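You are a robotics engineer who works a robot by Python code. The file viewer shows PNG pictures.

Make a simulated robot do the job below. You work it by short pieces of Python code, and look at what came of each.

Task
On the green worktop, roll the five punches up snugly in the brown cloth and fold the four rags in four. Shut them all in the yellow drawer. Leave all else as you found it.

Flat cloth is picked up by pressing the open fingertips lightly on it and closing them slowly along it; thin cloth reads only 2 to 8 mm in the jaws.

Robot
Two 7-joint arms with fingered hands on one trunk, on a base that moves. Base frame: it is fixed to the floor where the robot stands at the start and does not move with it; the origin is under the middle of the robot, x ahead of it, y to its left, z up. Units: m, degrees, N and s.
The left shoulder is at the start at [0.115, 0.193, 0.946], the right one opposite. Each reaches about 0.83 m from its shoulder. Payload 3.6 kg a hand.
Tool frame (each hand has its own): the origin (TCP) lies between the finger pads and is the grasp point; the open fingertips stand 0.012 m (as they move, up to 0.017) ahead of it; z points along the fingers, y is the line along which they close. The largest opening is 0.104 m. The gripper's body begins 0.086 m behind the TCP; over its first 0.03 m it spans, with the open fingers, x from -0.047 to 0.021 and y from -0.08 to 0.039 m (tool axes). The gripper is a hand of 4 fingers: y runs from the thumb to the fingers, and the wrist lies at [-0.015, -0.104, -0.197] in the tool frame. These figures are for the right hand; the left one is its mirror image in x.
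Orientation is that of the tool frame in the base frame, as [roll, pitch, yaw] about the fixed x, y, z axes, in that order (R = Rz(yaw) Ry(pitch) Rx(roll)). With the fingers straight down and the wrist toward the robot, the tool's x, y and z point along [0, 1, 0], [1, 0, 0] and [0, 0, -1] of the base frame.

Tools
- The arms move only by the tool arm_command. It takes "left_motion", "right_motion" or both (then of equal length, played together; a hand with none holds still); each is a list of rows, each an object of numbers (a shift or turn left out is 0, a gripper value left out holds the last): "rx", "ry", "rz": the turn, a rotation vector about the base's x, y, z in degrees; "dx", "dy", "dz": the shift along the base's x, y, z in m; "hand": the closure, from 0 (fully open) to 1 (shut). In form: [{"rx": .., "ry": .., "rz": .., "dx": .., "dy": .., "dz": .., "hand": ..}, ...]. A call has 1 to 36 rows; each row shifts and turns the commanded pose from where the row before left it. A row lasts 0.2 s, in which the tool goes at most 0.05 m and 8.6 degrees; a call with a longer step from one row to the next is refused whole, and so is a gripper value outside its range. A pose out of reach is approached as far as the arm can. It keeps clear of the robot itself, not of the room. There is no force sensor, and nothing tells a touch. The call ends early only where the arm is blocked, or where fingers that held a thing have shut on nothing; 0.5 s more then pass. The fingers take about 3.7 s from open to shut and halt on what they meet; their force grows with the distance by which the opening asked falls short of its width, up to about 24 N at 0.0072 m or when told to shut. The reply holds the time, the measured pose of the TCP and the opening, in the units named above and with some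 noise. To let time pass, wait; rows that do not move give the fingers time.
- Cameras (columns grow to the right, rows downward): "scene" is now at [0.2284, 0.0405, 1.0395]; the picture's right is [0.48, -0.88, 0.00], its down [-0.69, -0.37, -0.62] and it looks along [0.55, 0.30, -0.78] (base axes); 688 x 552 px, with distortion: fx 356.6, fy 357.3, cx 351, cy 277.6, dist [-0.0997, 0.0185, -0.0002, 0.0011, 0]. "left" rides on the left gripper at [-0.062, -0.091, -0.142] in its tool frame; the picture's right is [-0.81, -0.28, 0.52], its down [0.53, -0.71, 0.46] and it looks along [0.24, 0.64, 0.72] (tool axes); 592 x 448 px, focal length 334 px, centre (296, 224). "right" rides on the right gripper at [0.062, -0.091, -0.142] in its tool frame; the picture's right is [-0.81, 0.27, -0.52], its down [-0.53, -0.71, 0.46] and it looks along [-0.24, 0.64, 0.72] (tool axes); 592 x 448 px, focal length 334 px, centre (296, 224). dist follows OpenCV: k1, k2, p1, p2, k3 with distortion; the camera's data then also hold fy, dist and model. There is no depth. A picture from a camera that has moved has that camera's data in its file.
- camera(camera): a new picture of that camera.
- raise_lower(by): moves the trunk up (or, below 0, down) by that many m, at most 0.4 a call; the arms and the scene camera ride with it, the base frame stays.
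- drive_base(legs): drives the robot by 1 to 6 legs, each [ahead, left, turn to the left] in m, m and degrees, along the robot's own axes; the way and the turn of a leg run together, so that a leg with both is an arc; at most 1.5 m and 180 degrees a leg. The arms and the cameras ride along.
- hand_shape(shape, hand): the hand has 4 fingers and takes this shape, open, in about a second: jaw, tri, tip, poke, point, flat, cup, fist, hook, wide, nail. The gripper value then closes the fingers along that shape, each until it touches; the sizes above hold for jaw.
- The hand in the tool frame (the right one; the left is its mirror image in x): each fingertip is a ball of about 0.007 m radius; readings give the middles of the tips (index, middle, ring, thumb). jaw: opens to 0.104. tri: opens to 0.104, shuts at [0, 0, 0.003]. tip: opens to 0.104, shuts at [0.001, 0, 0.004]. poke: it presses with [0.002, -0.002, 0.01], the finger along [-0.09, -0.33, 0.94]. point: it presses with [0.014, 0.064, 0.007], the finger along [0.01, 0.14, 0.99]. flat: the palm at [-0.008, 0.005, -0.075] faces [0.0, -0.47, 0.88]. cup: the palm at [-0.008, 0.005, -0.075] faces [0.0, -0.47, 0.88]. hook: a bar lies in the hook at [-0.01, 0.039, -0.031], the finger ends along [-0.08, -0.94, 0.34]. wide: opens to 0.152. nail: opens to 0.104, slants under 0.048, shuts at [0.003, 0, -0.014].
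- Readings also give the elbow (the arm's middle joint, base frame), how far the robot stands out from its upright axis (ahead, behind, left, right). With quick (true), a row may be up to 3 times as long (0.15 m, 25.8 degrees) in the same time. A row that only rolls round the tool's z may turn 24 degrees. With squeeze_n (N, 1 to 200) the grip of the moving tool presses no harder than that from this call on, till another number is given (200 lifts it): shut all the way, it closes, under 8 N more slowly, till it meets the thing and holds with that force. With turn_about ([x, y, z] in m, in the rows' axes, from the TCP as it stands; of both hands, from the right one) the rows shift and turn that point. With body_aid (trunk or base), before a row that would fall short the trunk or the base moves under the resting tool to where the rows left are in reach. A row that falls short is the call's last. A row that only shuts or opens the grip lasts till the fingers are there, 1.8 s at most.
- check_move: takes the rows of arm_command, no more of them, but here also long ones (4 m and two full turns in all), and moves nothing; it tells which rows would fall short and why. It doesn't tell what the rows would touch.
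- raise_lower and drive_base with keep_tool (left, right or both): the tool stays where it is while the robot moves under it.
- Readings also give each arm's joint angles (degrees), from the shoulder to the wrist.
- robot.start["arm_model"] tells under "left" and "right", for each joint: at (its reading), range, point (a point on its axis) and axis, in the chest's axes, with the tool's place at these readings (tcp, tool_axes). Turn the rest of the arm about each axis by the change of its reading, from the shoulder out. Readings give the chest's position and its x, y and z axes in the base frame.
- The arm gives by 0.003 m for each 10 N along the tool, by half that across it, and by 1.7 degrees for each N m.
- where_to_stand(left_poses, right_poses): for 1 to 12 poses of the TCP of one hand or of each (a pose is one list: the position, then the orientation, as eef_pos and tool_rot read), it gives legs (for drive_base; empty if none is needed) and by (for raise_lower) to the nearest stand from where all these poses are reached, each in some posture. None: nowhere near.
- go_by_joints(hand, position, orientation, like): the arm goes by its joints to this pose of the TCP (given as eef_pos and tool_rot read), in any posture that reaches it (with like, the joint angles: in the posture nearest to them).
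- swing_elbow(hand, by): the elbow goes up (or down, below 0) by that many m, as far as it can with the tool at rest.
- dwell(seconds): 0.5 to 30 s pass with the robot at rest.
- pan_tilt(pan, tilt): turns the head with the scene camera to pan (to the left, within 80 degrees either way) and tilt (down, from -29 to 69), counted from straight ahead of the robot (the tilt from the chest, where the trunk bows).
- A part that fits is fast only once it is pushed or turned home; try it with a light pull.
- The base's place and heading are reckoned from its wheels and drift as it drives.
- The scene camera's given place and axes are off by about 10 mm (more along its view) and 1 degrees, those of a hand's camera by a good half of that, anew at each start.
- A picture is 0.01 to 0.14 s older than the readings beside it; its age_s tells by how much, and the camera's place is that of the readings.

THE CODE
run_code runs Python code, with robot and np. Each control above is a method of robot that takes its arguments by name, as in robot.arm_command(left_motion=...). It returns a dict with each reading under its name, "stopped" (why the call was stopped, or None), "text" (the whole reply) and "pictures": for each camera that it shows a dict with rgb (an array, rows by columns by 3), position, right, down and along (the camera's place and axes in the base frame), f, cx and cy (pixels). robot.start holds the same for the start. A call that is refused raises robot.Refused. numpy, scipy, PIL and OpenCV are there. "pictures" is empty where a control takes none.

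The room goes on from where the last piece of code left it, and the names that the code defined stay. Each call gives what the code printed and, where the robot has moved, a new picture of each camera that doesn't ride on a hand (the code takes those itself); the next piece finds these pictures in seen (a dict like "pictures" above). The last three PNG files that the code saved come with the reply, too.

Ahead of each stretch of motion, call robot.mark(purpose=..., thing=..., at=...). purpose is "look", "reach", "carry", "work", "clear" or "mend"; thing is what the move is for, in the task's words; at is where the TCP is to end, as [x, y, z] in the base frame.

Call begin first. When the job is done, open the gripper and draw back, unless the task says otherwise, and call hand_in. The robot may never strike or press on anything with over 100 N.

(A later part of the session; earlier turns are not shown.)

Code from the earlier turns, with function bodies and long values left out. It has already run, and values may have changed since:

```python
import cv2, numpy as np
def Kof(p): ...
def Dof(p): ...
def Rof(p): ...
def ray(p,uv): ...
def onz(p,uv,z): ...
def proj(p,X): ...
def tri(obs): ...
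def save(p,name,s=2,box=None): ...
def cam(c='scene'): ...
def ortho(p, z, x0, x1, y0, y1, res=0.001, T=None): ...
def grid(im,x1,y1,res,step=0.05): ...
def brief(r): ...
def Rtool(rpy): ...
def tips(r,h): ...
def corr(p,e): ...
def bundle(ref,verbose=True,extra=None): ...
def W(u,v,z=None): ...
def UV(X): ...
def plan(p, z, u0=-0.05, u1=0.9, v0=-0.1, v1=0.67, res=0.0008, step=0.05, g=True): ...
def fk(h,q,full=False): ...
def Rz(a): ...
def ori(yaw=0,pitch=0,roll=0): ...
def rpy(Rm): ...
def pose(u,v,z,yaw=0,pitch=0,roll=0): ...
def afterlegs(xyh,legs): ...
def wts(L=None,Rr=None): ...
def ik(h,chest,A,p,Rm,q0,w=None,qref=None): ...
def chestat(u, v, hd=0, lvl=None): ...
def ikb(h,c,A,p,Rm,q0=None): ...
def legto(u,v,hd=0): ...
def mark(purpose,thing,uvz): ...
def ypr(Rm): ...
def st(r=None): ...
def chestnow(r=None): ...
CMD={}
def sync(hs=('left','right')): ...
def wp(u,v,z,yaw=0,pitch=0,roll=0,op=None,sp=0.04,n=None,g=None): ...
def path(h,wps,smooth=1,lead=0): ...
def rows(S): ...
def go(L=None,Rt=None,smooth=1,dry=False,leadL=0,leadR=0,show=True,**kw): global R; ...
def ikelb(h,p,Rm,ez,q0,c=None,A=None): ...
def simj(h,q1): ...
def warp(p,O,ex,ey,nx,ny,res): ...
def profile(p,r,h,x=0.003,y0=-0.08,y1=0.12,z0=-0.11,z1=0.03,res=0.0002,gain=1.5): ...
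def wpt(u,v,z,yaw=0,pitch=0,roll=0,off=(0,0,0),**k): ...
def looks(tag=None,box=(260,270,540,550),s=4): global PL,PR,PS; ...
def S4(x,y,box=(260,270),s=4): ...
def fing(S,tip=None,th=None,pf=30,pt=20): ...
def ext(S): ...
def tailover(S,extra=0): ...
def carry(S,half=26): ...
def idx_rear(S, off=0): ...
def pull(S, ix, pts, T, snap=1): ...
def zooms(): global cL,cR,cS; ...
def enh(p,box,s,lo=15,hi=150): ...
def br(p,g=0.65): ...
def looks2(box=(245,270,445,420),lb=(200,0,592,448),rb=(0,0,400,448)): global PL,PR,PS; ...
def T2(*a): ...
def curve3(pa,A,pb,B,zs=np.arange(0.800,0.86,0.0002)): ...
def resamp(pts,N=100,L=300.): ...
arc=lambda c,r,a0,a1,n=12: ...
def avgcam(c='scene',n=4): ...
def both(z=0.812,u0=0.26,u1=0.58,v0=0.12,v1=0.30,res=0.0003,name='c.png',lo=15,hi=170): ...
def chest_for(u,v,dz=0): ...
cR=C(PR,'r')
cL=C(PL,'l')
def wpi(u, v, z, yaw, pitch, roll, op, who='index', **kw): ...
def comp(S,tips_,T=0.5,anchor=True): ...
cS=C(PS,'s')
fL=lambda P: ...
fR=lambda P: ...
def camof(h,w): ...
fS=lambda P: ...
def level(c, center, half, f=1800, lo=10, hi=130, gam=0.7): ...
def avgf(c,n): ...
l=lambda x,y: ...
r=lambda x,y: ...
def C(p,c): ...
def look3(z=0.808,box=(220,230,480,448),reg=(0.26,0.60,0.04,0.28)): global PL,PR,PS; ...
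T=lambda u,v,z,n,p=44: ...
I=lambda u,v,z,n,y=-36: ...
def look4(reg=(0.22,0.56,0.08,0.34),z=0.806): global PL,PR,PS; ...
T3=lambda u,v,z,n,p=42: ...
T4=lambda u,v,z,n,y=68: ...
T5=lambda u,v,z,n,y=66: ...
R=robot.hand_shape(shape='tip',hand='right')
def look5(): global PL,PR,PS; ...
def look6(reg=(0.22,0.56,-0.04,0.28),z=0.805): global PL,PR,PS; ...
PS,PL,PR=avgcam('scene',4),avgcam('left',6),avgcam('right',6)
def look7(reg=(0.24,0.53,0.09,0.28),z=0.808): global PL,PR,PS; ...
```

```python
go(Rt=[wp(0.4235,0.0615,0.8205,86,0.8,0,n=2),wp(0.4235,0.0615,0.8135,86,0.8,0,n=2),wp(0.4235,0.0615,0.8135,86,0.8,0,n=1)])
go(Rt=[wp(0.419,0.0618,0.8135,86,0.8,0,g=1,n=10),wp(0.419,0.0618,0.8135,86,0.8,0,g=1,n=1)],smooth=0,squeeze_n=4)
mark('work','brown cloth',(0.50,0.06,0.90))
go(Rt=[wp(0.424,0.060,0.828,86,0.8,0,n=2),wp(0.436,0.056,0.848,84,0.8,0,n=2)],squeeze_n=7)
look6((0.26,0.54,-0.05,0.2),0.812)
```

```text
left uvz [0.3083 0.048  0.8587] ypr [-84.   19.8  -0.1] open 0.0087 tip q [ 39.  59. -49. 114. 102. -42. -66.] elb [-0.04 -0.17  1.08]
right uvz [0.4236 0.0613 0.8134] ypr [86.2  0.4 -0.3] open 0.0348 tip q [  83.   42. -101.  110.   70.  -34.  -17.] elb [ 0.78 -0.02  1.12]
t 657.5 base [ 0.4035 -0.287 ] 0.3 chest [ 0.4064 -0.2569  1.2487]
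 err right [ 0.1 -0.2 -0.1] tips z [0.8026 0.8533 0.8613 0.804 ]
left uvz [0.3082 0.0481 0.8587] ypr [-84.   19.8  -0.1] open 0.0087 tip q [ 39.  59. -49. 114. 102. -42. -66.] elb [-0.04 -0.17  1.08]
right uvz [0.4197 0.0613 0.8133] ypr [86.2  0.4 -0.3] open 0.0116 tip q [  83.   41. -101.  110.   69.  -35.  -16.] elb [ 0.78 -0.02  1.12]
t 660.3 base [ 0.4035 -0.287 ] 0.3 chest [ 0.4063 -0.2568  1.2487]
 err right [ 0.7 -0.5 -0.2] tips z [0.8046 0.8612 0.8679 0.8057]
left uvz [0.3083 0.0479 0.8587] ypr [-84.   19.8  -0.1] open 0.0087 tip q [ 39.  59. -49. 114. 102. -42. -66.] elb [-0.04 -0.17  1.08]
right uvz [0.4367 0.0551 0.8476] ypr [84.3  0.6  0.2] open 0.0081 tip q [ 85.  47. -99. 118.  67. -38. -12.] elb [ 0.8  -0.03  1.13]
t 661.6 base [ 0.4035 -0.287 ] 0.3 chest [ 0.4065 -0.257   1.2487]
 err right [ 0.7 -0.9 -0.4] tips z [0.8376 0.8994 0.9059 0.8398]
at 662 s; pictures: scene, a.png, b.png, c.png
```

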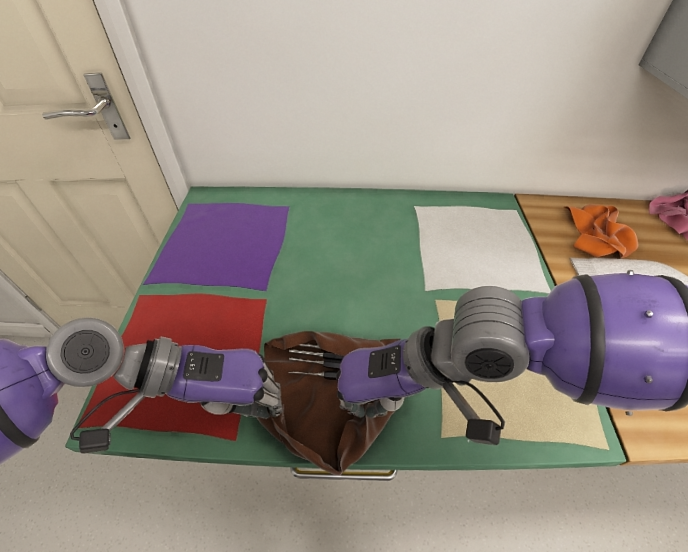

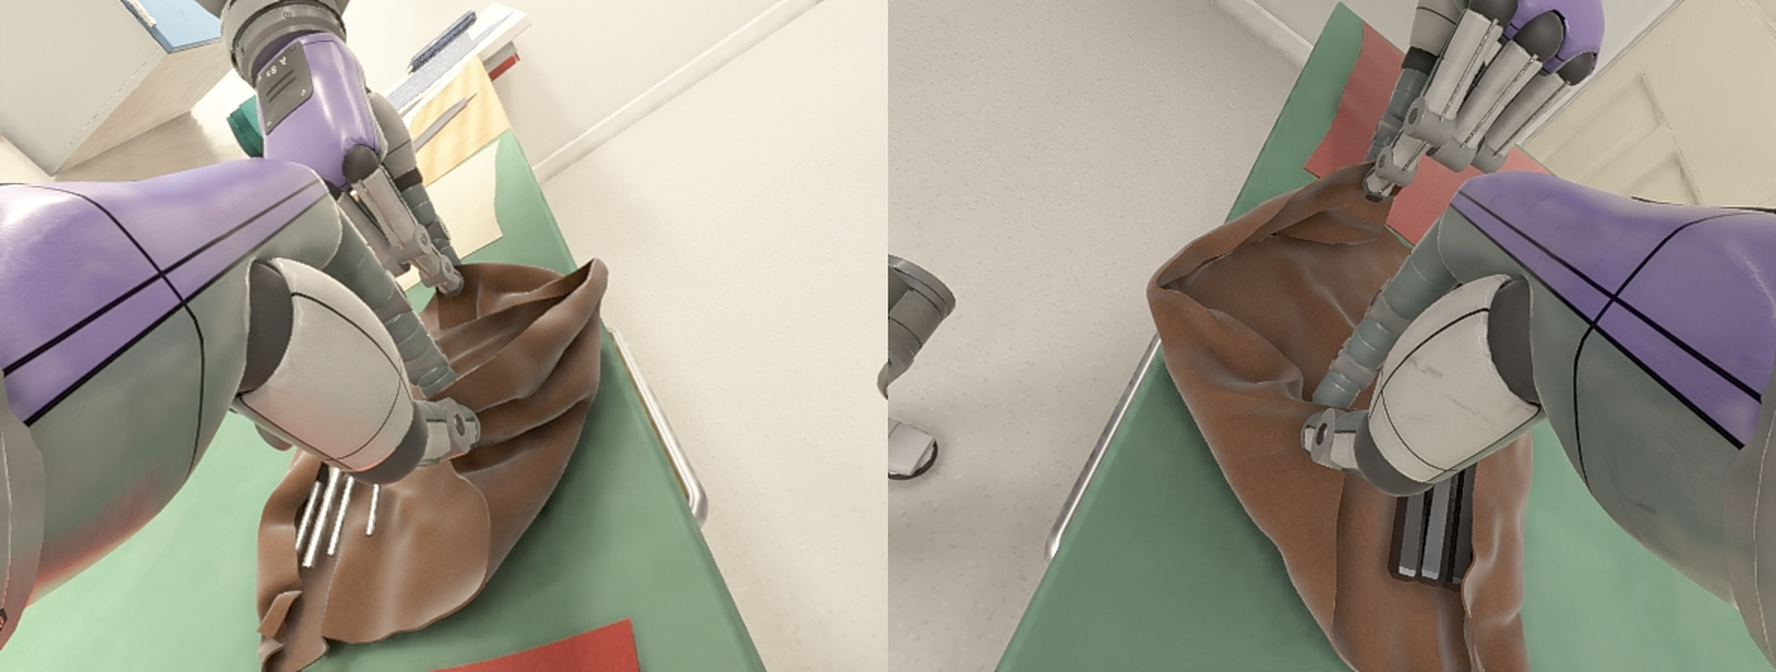

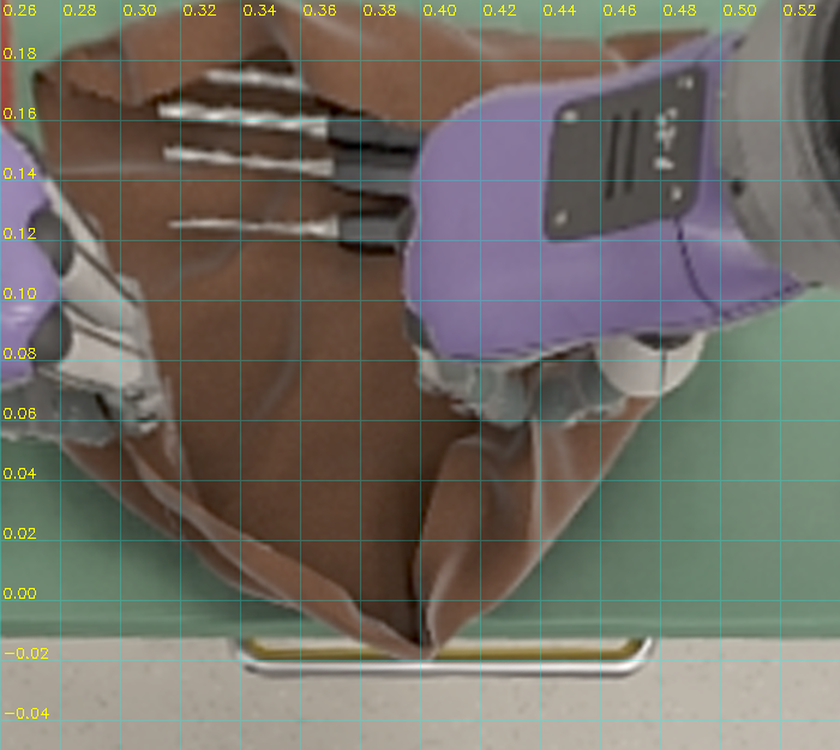

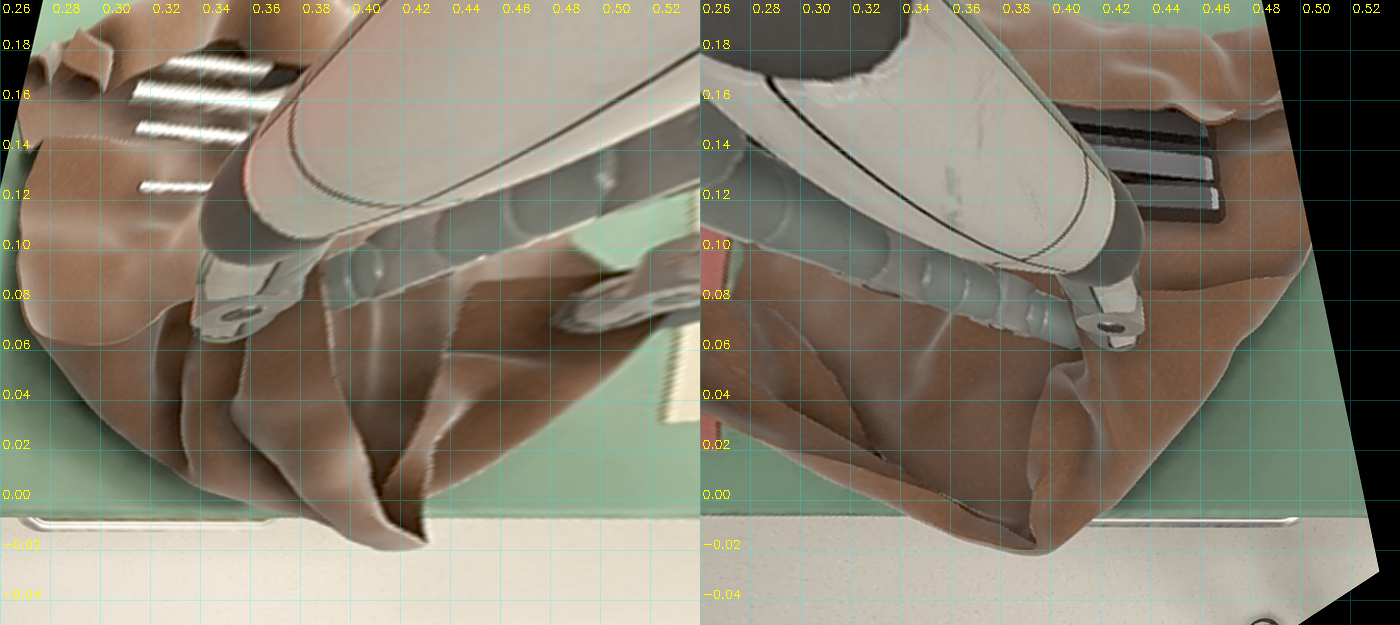

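```python
go(L=[wp(0.296,0.054,0.880,-82,12,0,n=4),wp(0.286,0.072,0.903,-78,2,0,n=4),wp(0.286,0.072,0.903,-78,2,0,n=1)],
   Rt=[wp(0.465,0.058,0.872,56,0.8,0,n=4),wp(0.485,0.075,0.893,26,0.8,0,n=4),wp(0.485,0.075,0.893,26,0.8,0,n=1)],squeeze_n=7)
look6((0.24,0.54,-0.03,0.23),0.808)
```

```text
left uvz [0.2868 0.0723 0.903 ] ypr [-77.8   2.1  -0.1] open 0.0087 tip q [ 53.  59. -52. 123.  78. -57. -29.] elb [-0.04 -0.13  1.1 ]
right uvz [0.4855 0.0749 0.892 ] ypr [26.1  0.7 -0.4] open 0.0081 tip q [ 67.  53. -80. 137.  22. -70.  61.] elb [ 0.83 -0.08  1.1 ]
t 663.8 base [ 0.4035 -0.287 ] 0.3 chest [ 0.4065 -0.2567  1.2487]
 err left [0.8 0.3 0. ] tips z [0.8943 0.9548 0.9621 0.8937]
 err right [ 0.5 -0.1 -1. ] tips z [0.882  0.9437 0.9501 0.8842]
at 664 s; pictures: scene, a.png, b.png, c.png
```

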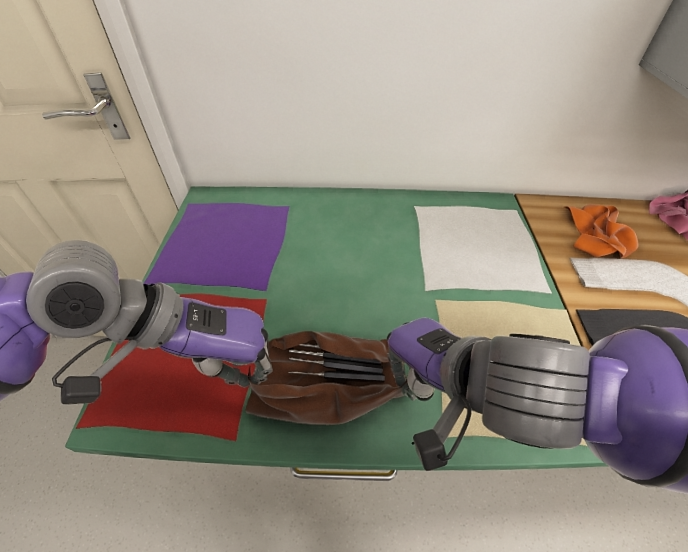

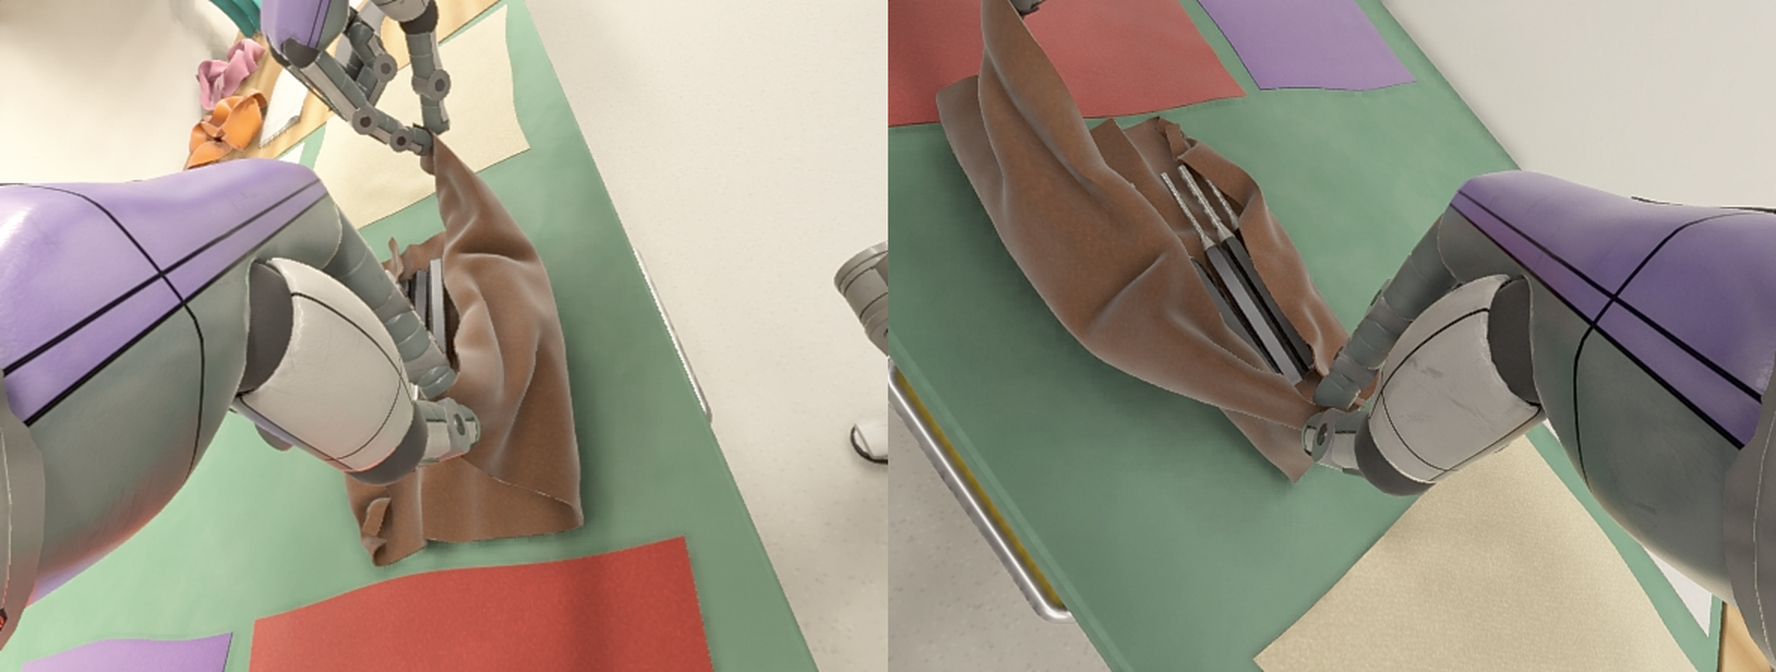

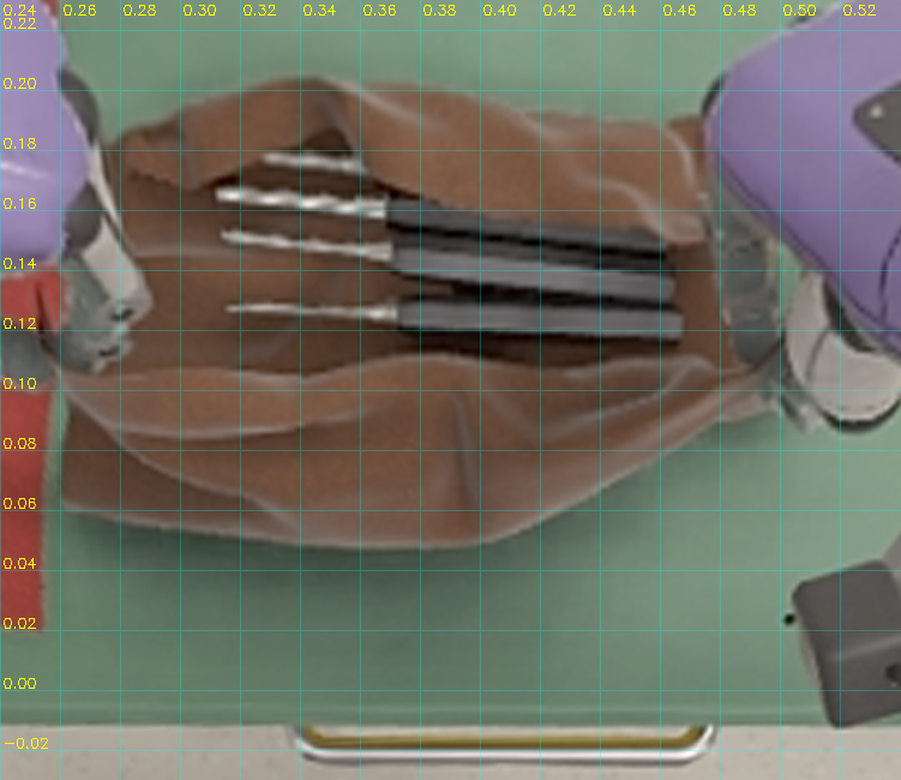

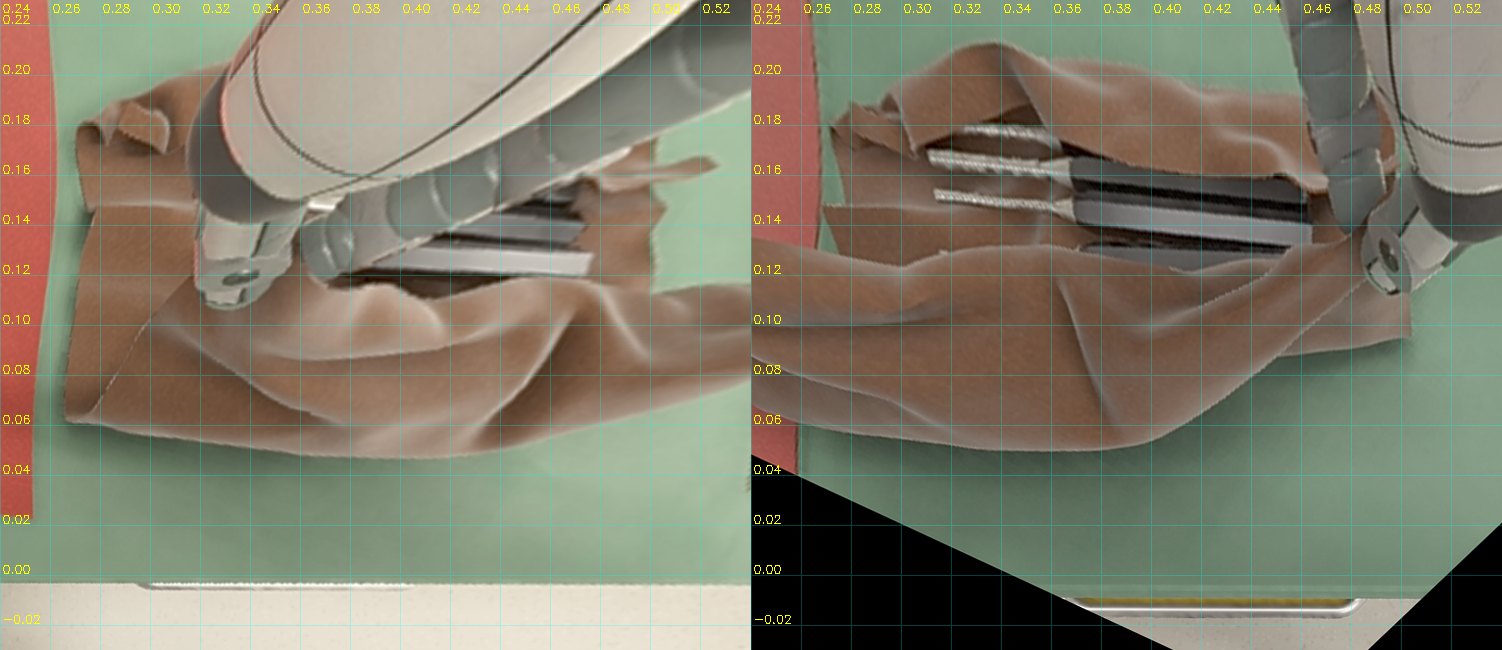

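```python
mark('work','brown cloth',(0.49,0.21,0.82))
go(L=[wp(0.285,0.128,0.940,-74,1,0,n=3),wp(0.284,0.195,0.922,-68,1,0,n=3),wp(0.284,0.240,0.878,-62,1,0,n=3),wp(0.284,0.254,0.850,-60,1,0,n=2)],
   Rt=[wp(0.487,0.120,0.906,16,0.8,0,n=3),wp(0.488,0.168,0.894,10,0.8,0,n=3),wp(0.489,0.198,0.864,6,0.8,0,n=3),wp(0.489,0.207,0.845,5,0.8,0,n=2)],squeeze_n=7)
look6((0.24,0.54,0.05,0.31),0.812)
```

```text
left uvz [0.2843 0.2545 0.85  ] ypr [-60.1   1.1   0. ] open 0.0087 tip q [ 65.  36. -54.  81.  75. -56. -33.] elb [ 0.05 -0.04  1.07]
right uvz [0.4896 0.2065 0.8435] ypr [ 5.4  0.7 -0.2] open 0.0081 tip q [ 69.  38. -77. 107.  21. -70.  68.] elb [ 0.77 -0.04  1.07]
t 666.5 base [ 0.4035 -0.287 ] 0.3 chest [ 0.4064 -0.2567  1.2486]
 err left [0.3 0.5 0. ] tips z [0.8411 0.9018 0.9092 0.8408]
 err right [ 0.6 -0.5 -1.5] tips z [0.8335 0.8952 0.9017 0.8357]
at 667 s; pictures: scene, a.png, b.png, c.png
```

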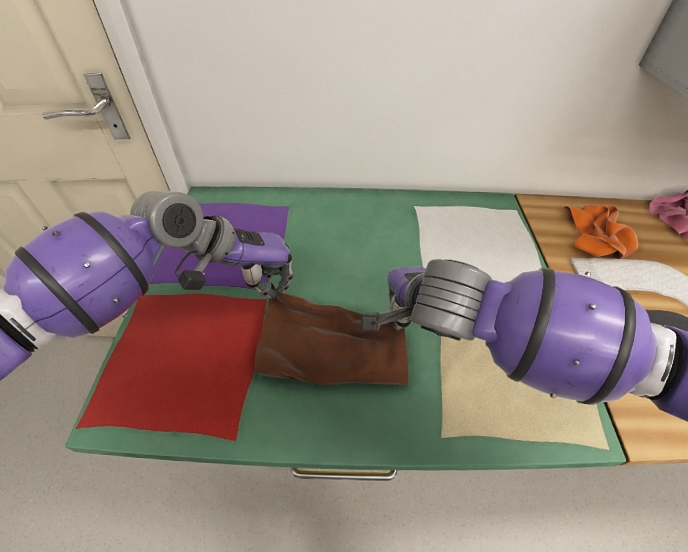

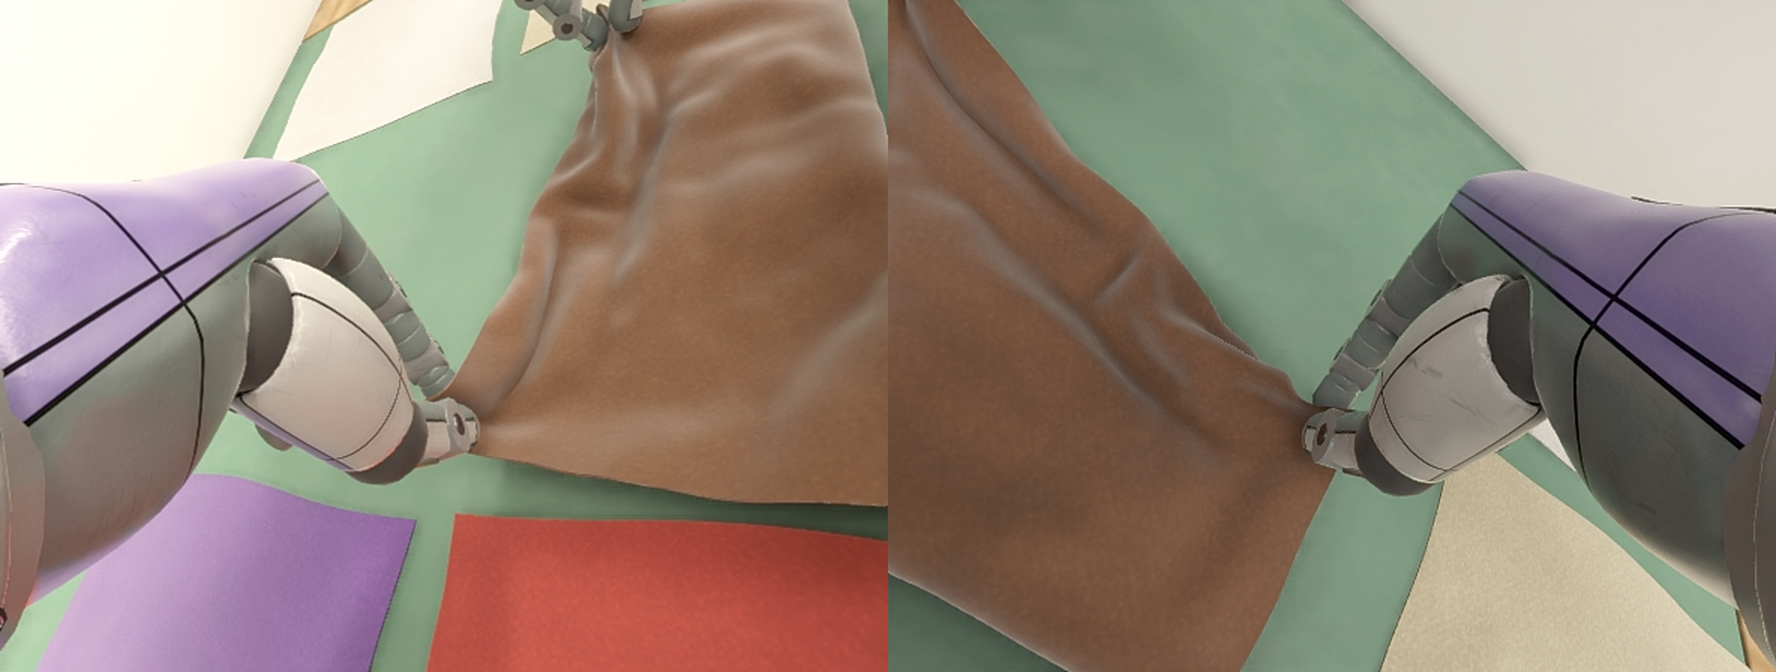

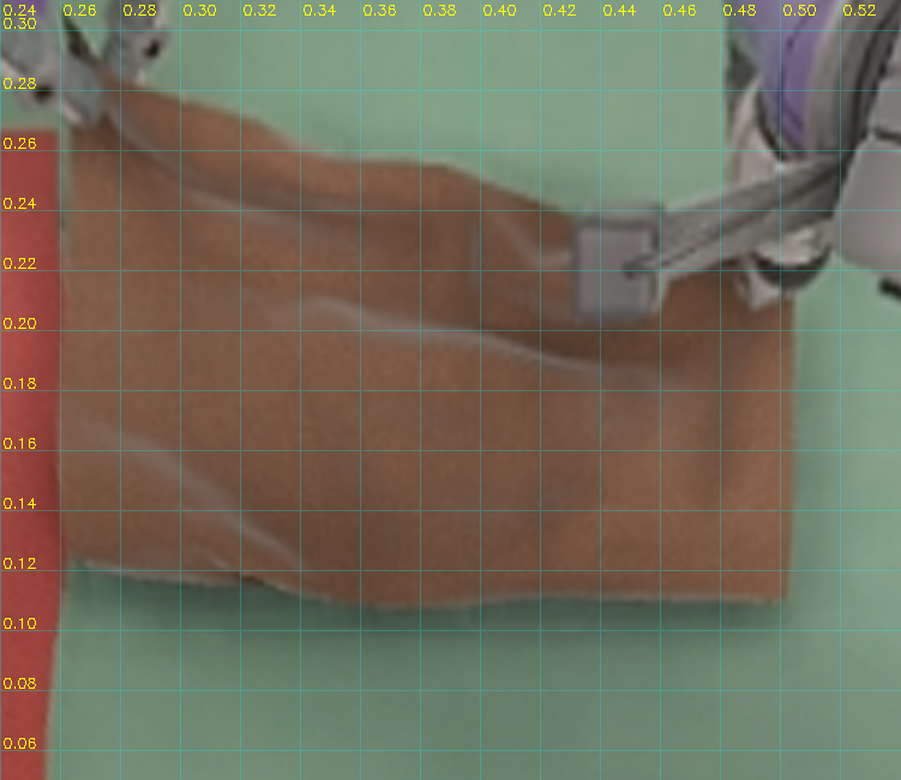

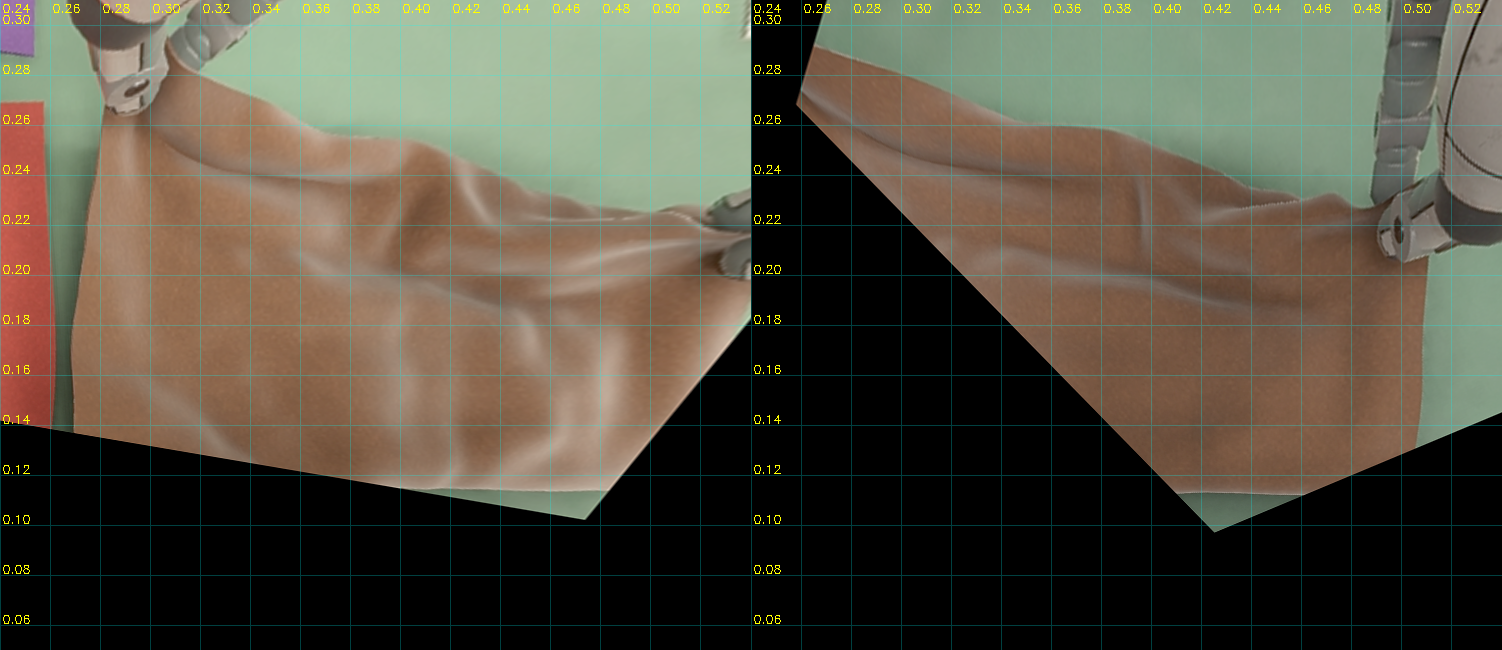

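```python
go(L=[wp(0.286,0.268,0.828,-52,1,0,n=3),wp(0.287,0.273,0.8150,-48,1,0,n=2),wp(0.287,0.273,0.8150,-48,1,0,n=1)],
   Rt=[wp(0.489,0.219,0.828,3,0.8,0,n=3),wp(0.489,0.222,0.8150,2,0.8,0,n=2),wp(0.489,0.222,0.8150,2,0.8,0,n=1)],squeeze_n=7)
look6((0.24,0.54,0.07,0.33),0.808)
```

```text
left uvz [0.2878 0.2727 0.8154] ypr [-47.8   1.    0.3] open 0.0087 tip q [ 63.  33. -54.  77.  64. -50. -20.] elb [ 0.06 -0.04  1.05]
right uvz [0.4893 0.2218 0.8143] ypr [ 2.4  0.6 -0.2] open 0.0081 tip q [ 68.  35. -78. 100.  19. -67.  71.] elb [ 0.75 -0.03  1.06]
t 668.3 base [ 0.4035 -0.287 ] 0.3 chest [ 0.4064 -0.257   1.249 ]
 err left [ 0.8 -0.3  0.4] tips z [0.8065 0.8672 0.8745 0.8062]
 err right [ 0.3 -0.2 -0.7] tips z [0.8043 0.866  0.8725 0.8065]
at 668 s; pictures: scene, a.png, b.png, c.png
```

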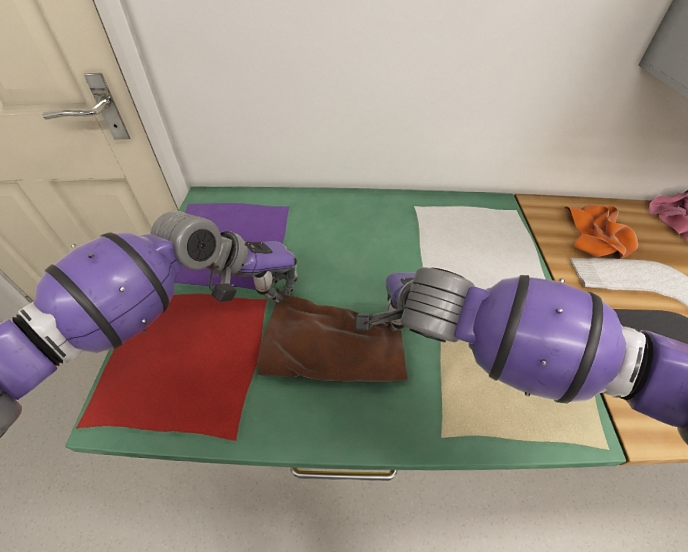

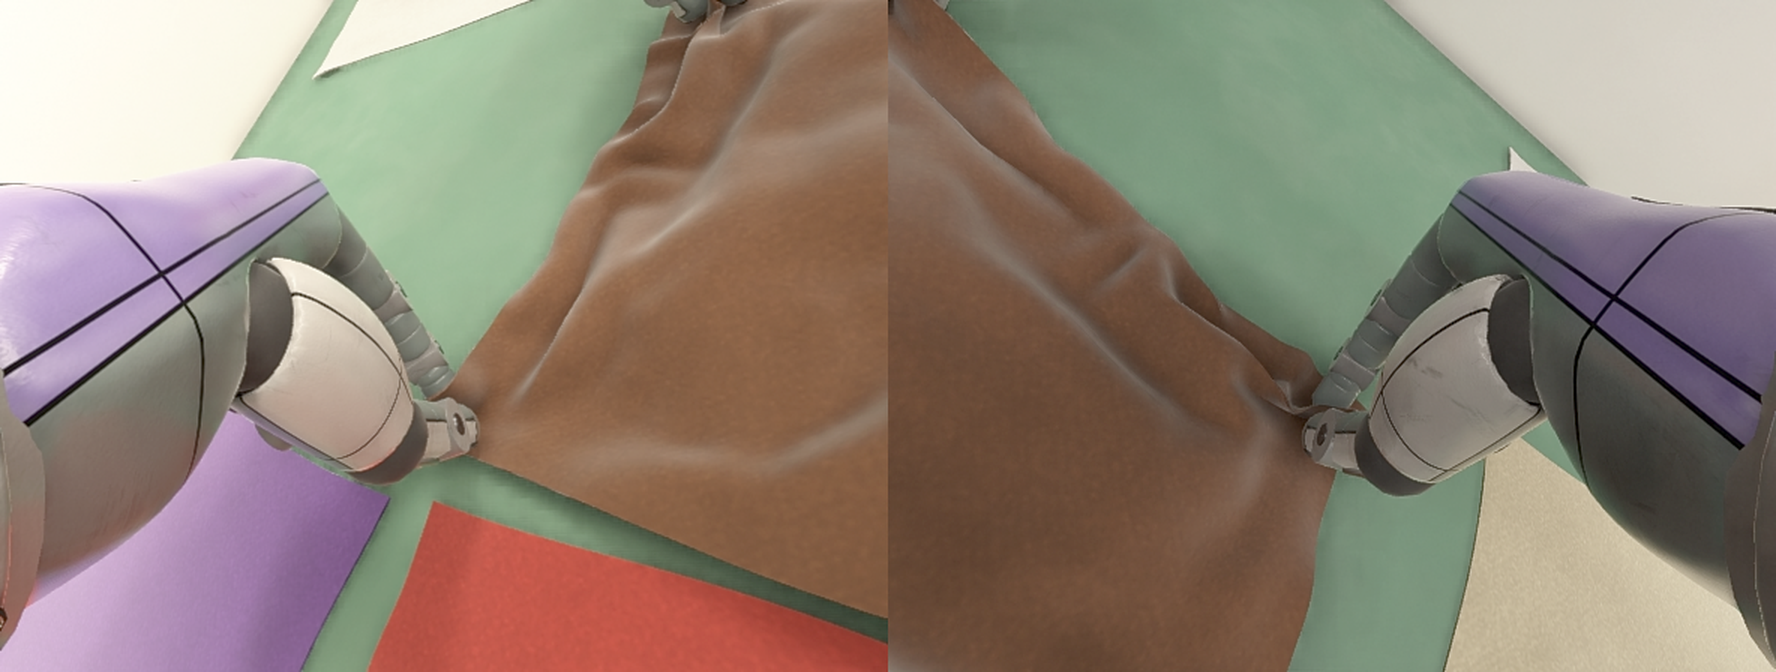

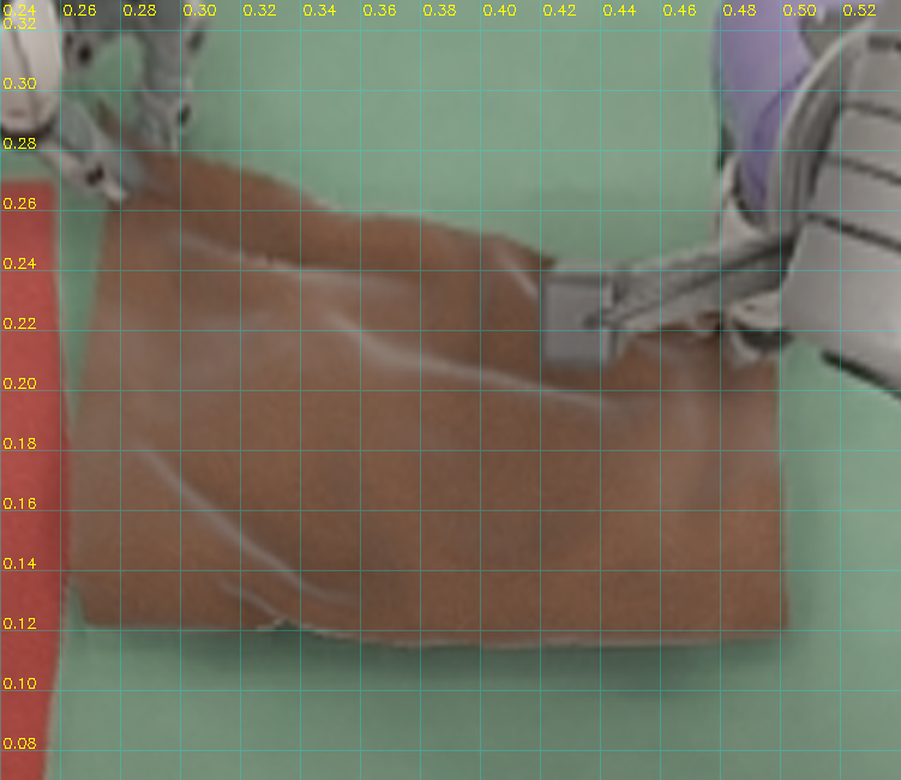

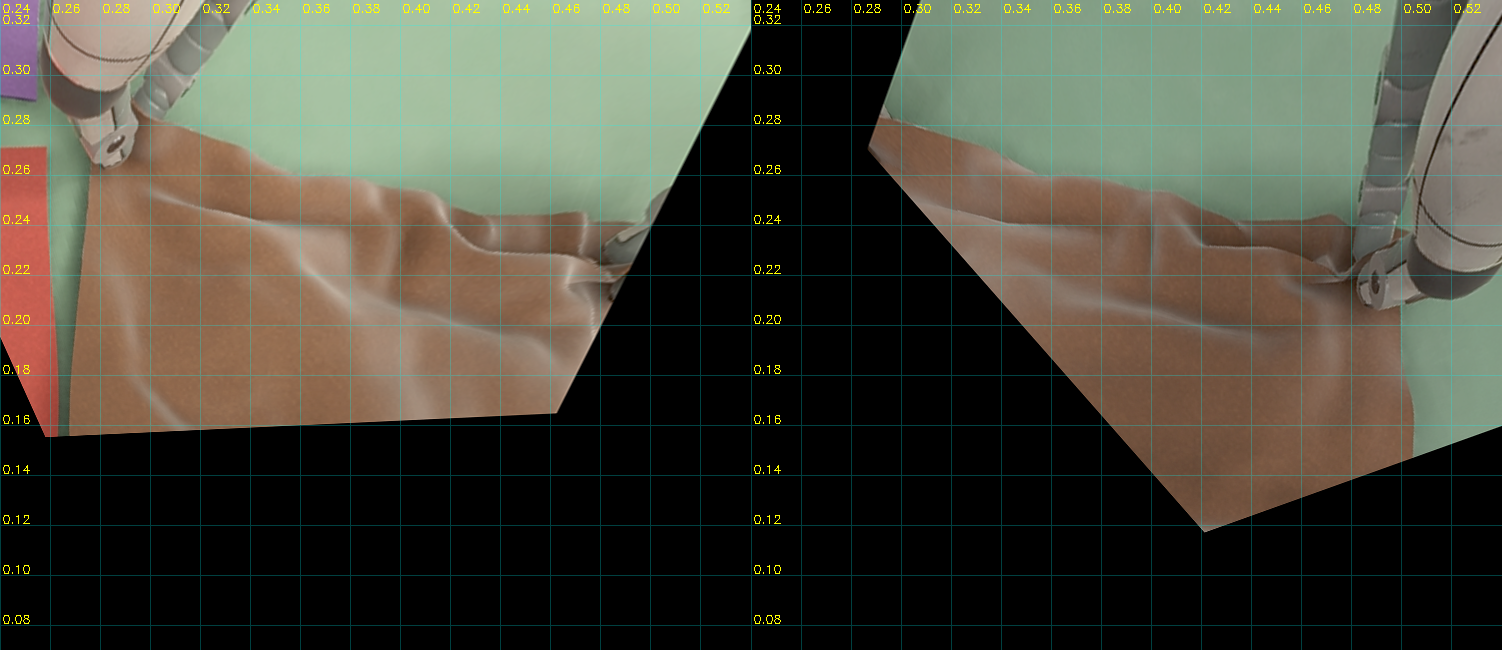

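```python
mark('clear','brown cloth',(0.49,0.22,0.87))
go(L=[wp(0.288,0.274,0.8150,-48,1,0,n=1),wp(0.293,0.279,0.8155,-48,1,0,op=0.030,n=6),wp(0.293,0.279,0.8155,-48,1,0,n=2),wp(0.293,0.277,0.835,-46,1,0,n=2),wp(0.288,0.25,0.875,-30,1,0,op=0.05,n=3)],
   Rt=[wp(0.489,0.222,0.8122,2,2,0,n=1),wp(0.4885,0.2385,0.8118,2,2.2,0,op=0.040,n=7),wp(0.4885,0.2385,0.8118,2,2.2,0,n=1),wp(0.489,0.238,0.835,2,2,0,n=2),wp(0.49,0.22,0.875,2,1,0,op=0.055,n=3)],smooth=0,squeeze_n=7)
look6((0.24,0.54,0.07,0.33),0.808)
```

```text
left uvz [0.2885 0.2498 0.8747] ypr [-30.1   1.1   0.1] open 0.0478 tip q [ 61.  38. -52.  98.  44. -59.  16.] elb [ 0.04 -0.06  1.06]
right uvz [0.4903 0.219  0.8735] ypr [ 2.   1.1 -0.3] open 0.0542 tip q [ 73.  37. -76. 108.  24. -75.  70.] elb [ 0.77 -0.02  1.08]
t 671.7 base [ 0.4035 -0.287 ] 0.3 chest [ 0.4064 -0.2567  1.2489]
 err left [ 0.5 -0.2 -0.3] tips z [0.8641 0.9145 0.9234 0.8634]
 err right [ 0.3 -1.  -1.5] tips z [0.8643 0.9132 0.9222 0.863 ]
at 672 s; pictures: scene, a.png, b.png, c.png
```

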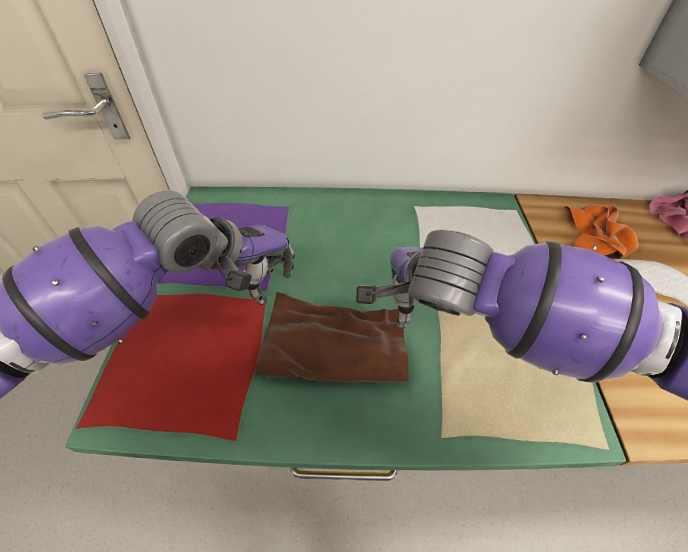

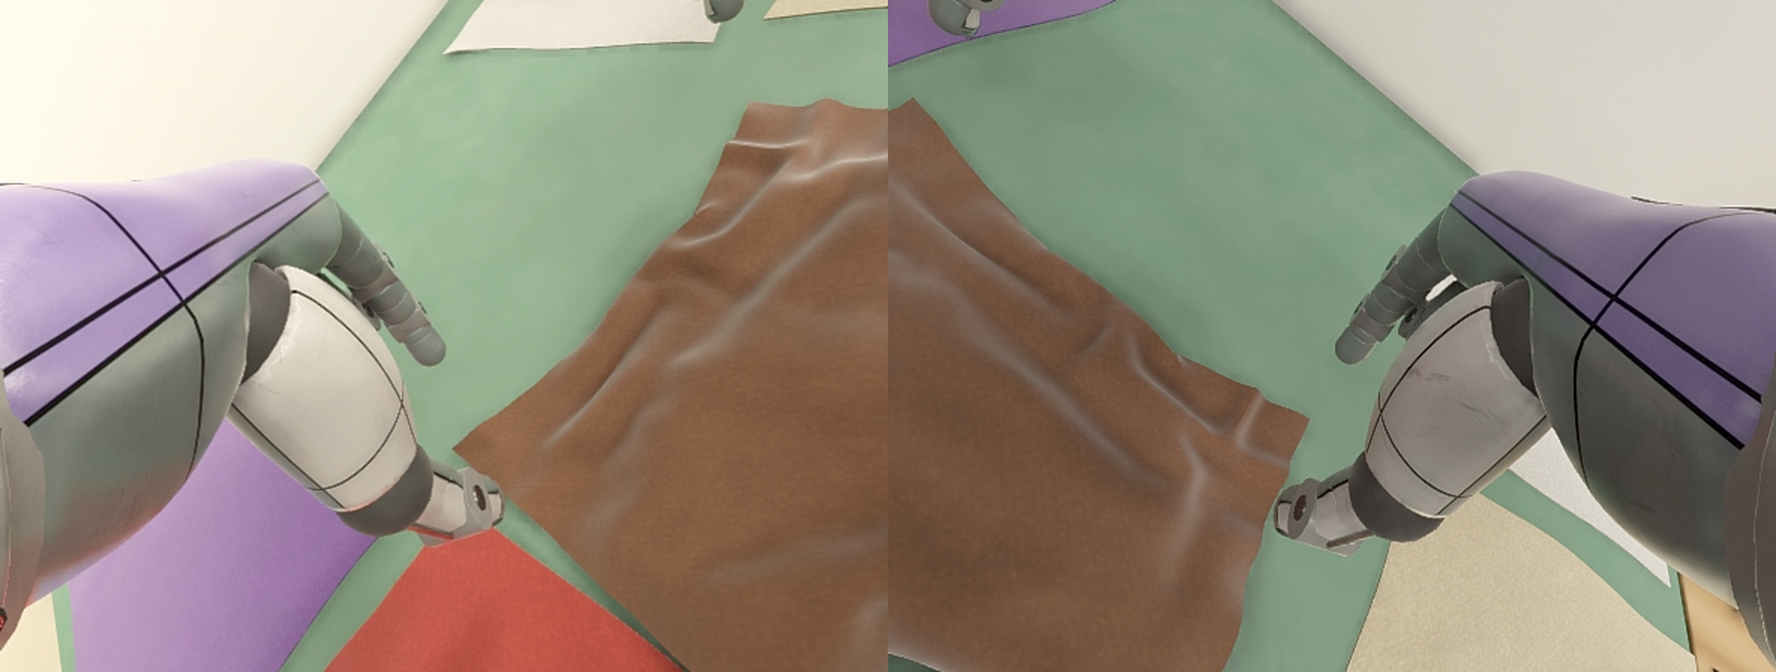

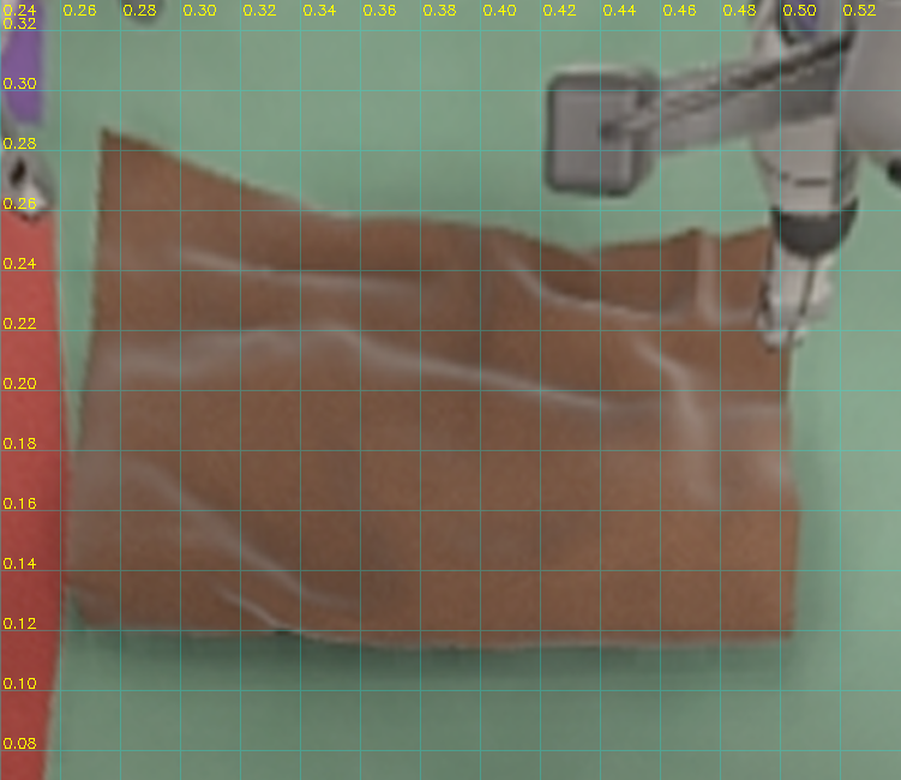

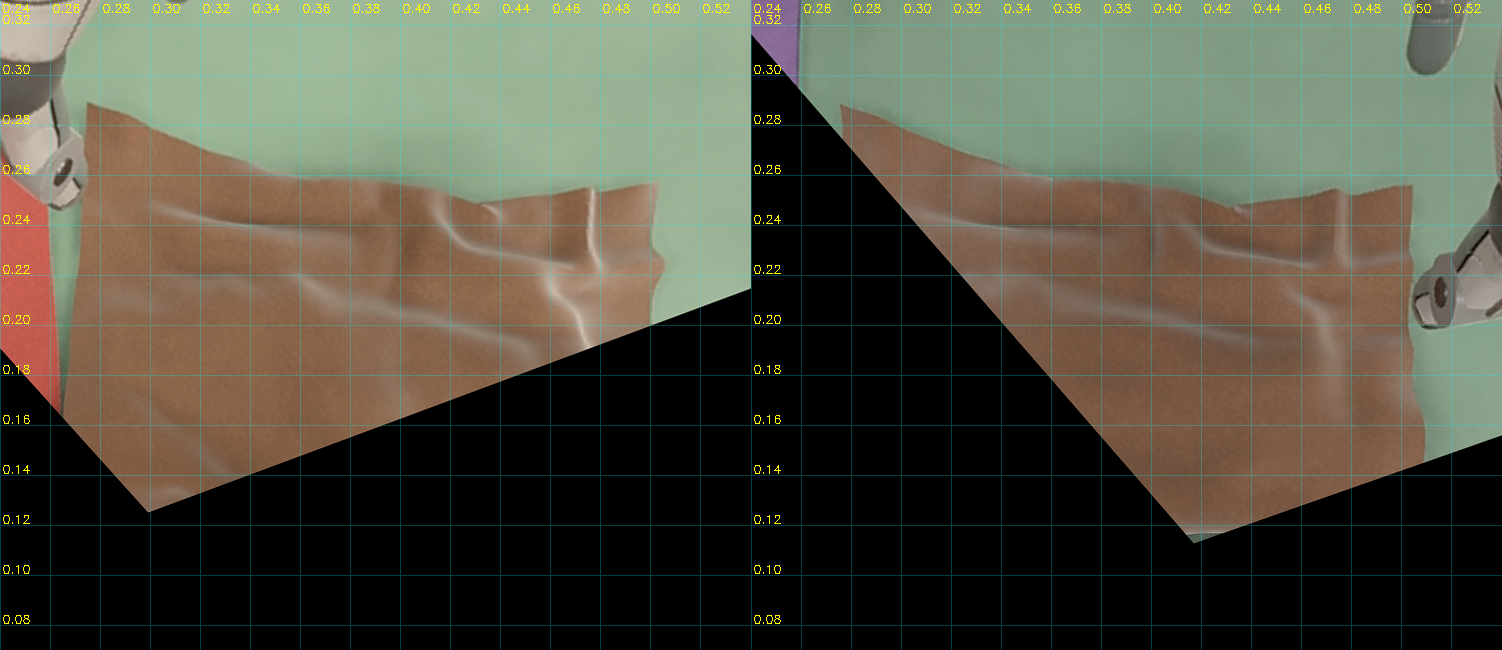

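```python
mark('reach','brown cloth',(0.292,0.158,0.8128))
R=robot.hand_shape(shape='jaw',hand='left');sync(['left']);CMD['left'][2]=0
go(L=[wp(0.291,0.185,0.866,-12,2,0,op=0.090,n=3),wp(0.292,0.158,0.845,-5,2,0,op=0.083,n=2),wp(0.292,0.158,0.830,-5,2,0,op=0.083,n=2)])
print(np.round([UV(t) for t in tips(R,'left')],4))
look6((0.22,0.52,0.07,0.33),0.808)
```

```text
left uvz [0.2923 0.1578 0.829 ] ypr [-5.1  2.   0.1] open 0.0824 jaw q [ 42.  38. -51. 117.  10. -73.  54.] elb [ 0.04 -0.13  1.01]
right uvz [0.4903 0.2189 0.8736] ypr [ 2.   1.1 -0.3] open 0.0542 tip q [ 73.  37. -76. 108.  24. -75.  70.] elb [ 0.77 -0.02  1.08]
t 674.4 base [ 0.4035 -0.287 ] 0.3 chest [ 0.4064 -0.2567  1.2483]
 err left [ 0.3 -0.2 -1. ] tips z [0.8194 0.8205 0.8235 0.8174]
[[0.3026 0.2059 0.8264]
 [0.2857 0.2079 0.8275]
 [0.2698 0.2089 0.8305]
 [0.2882 0.1095 0.8244]]
at 674 s; pictures: scene, a.png, b.png, c.png
```

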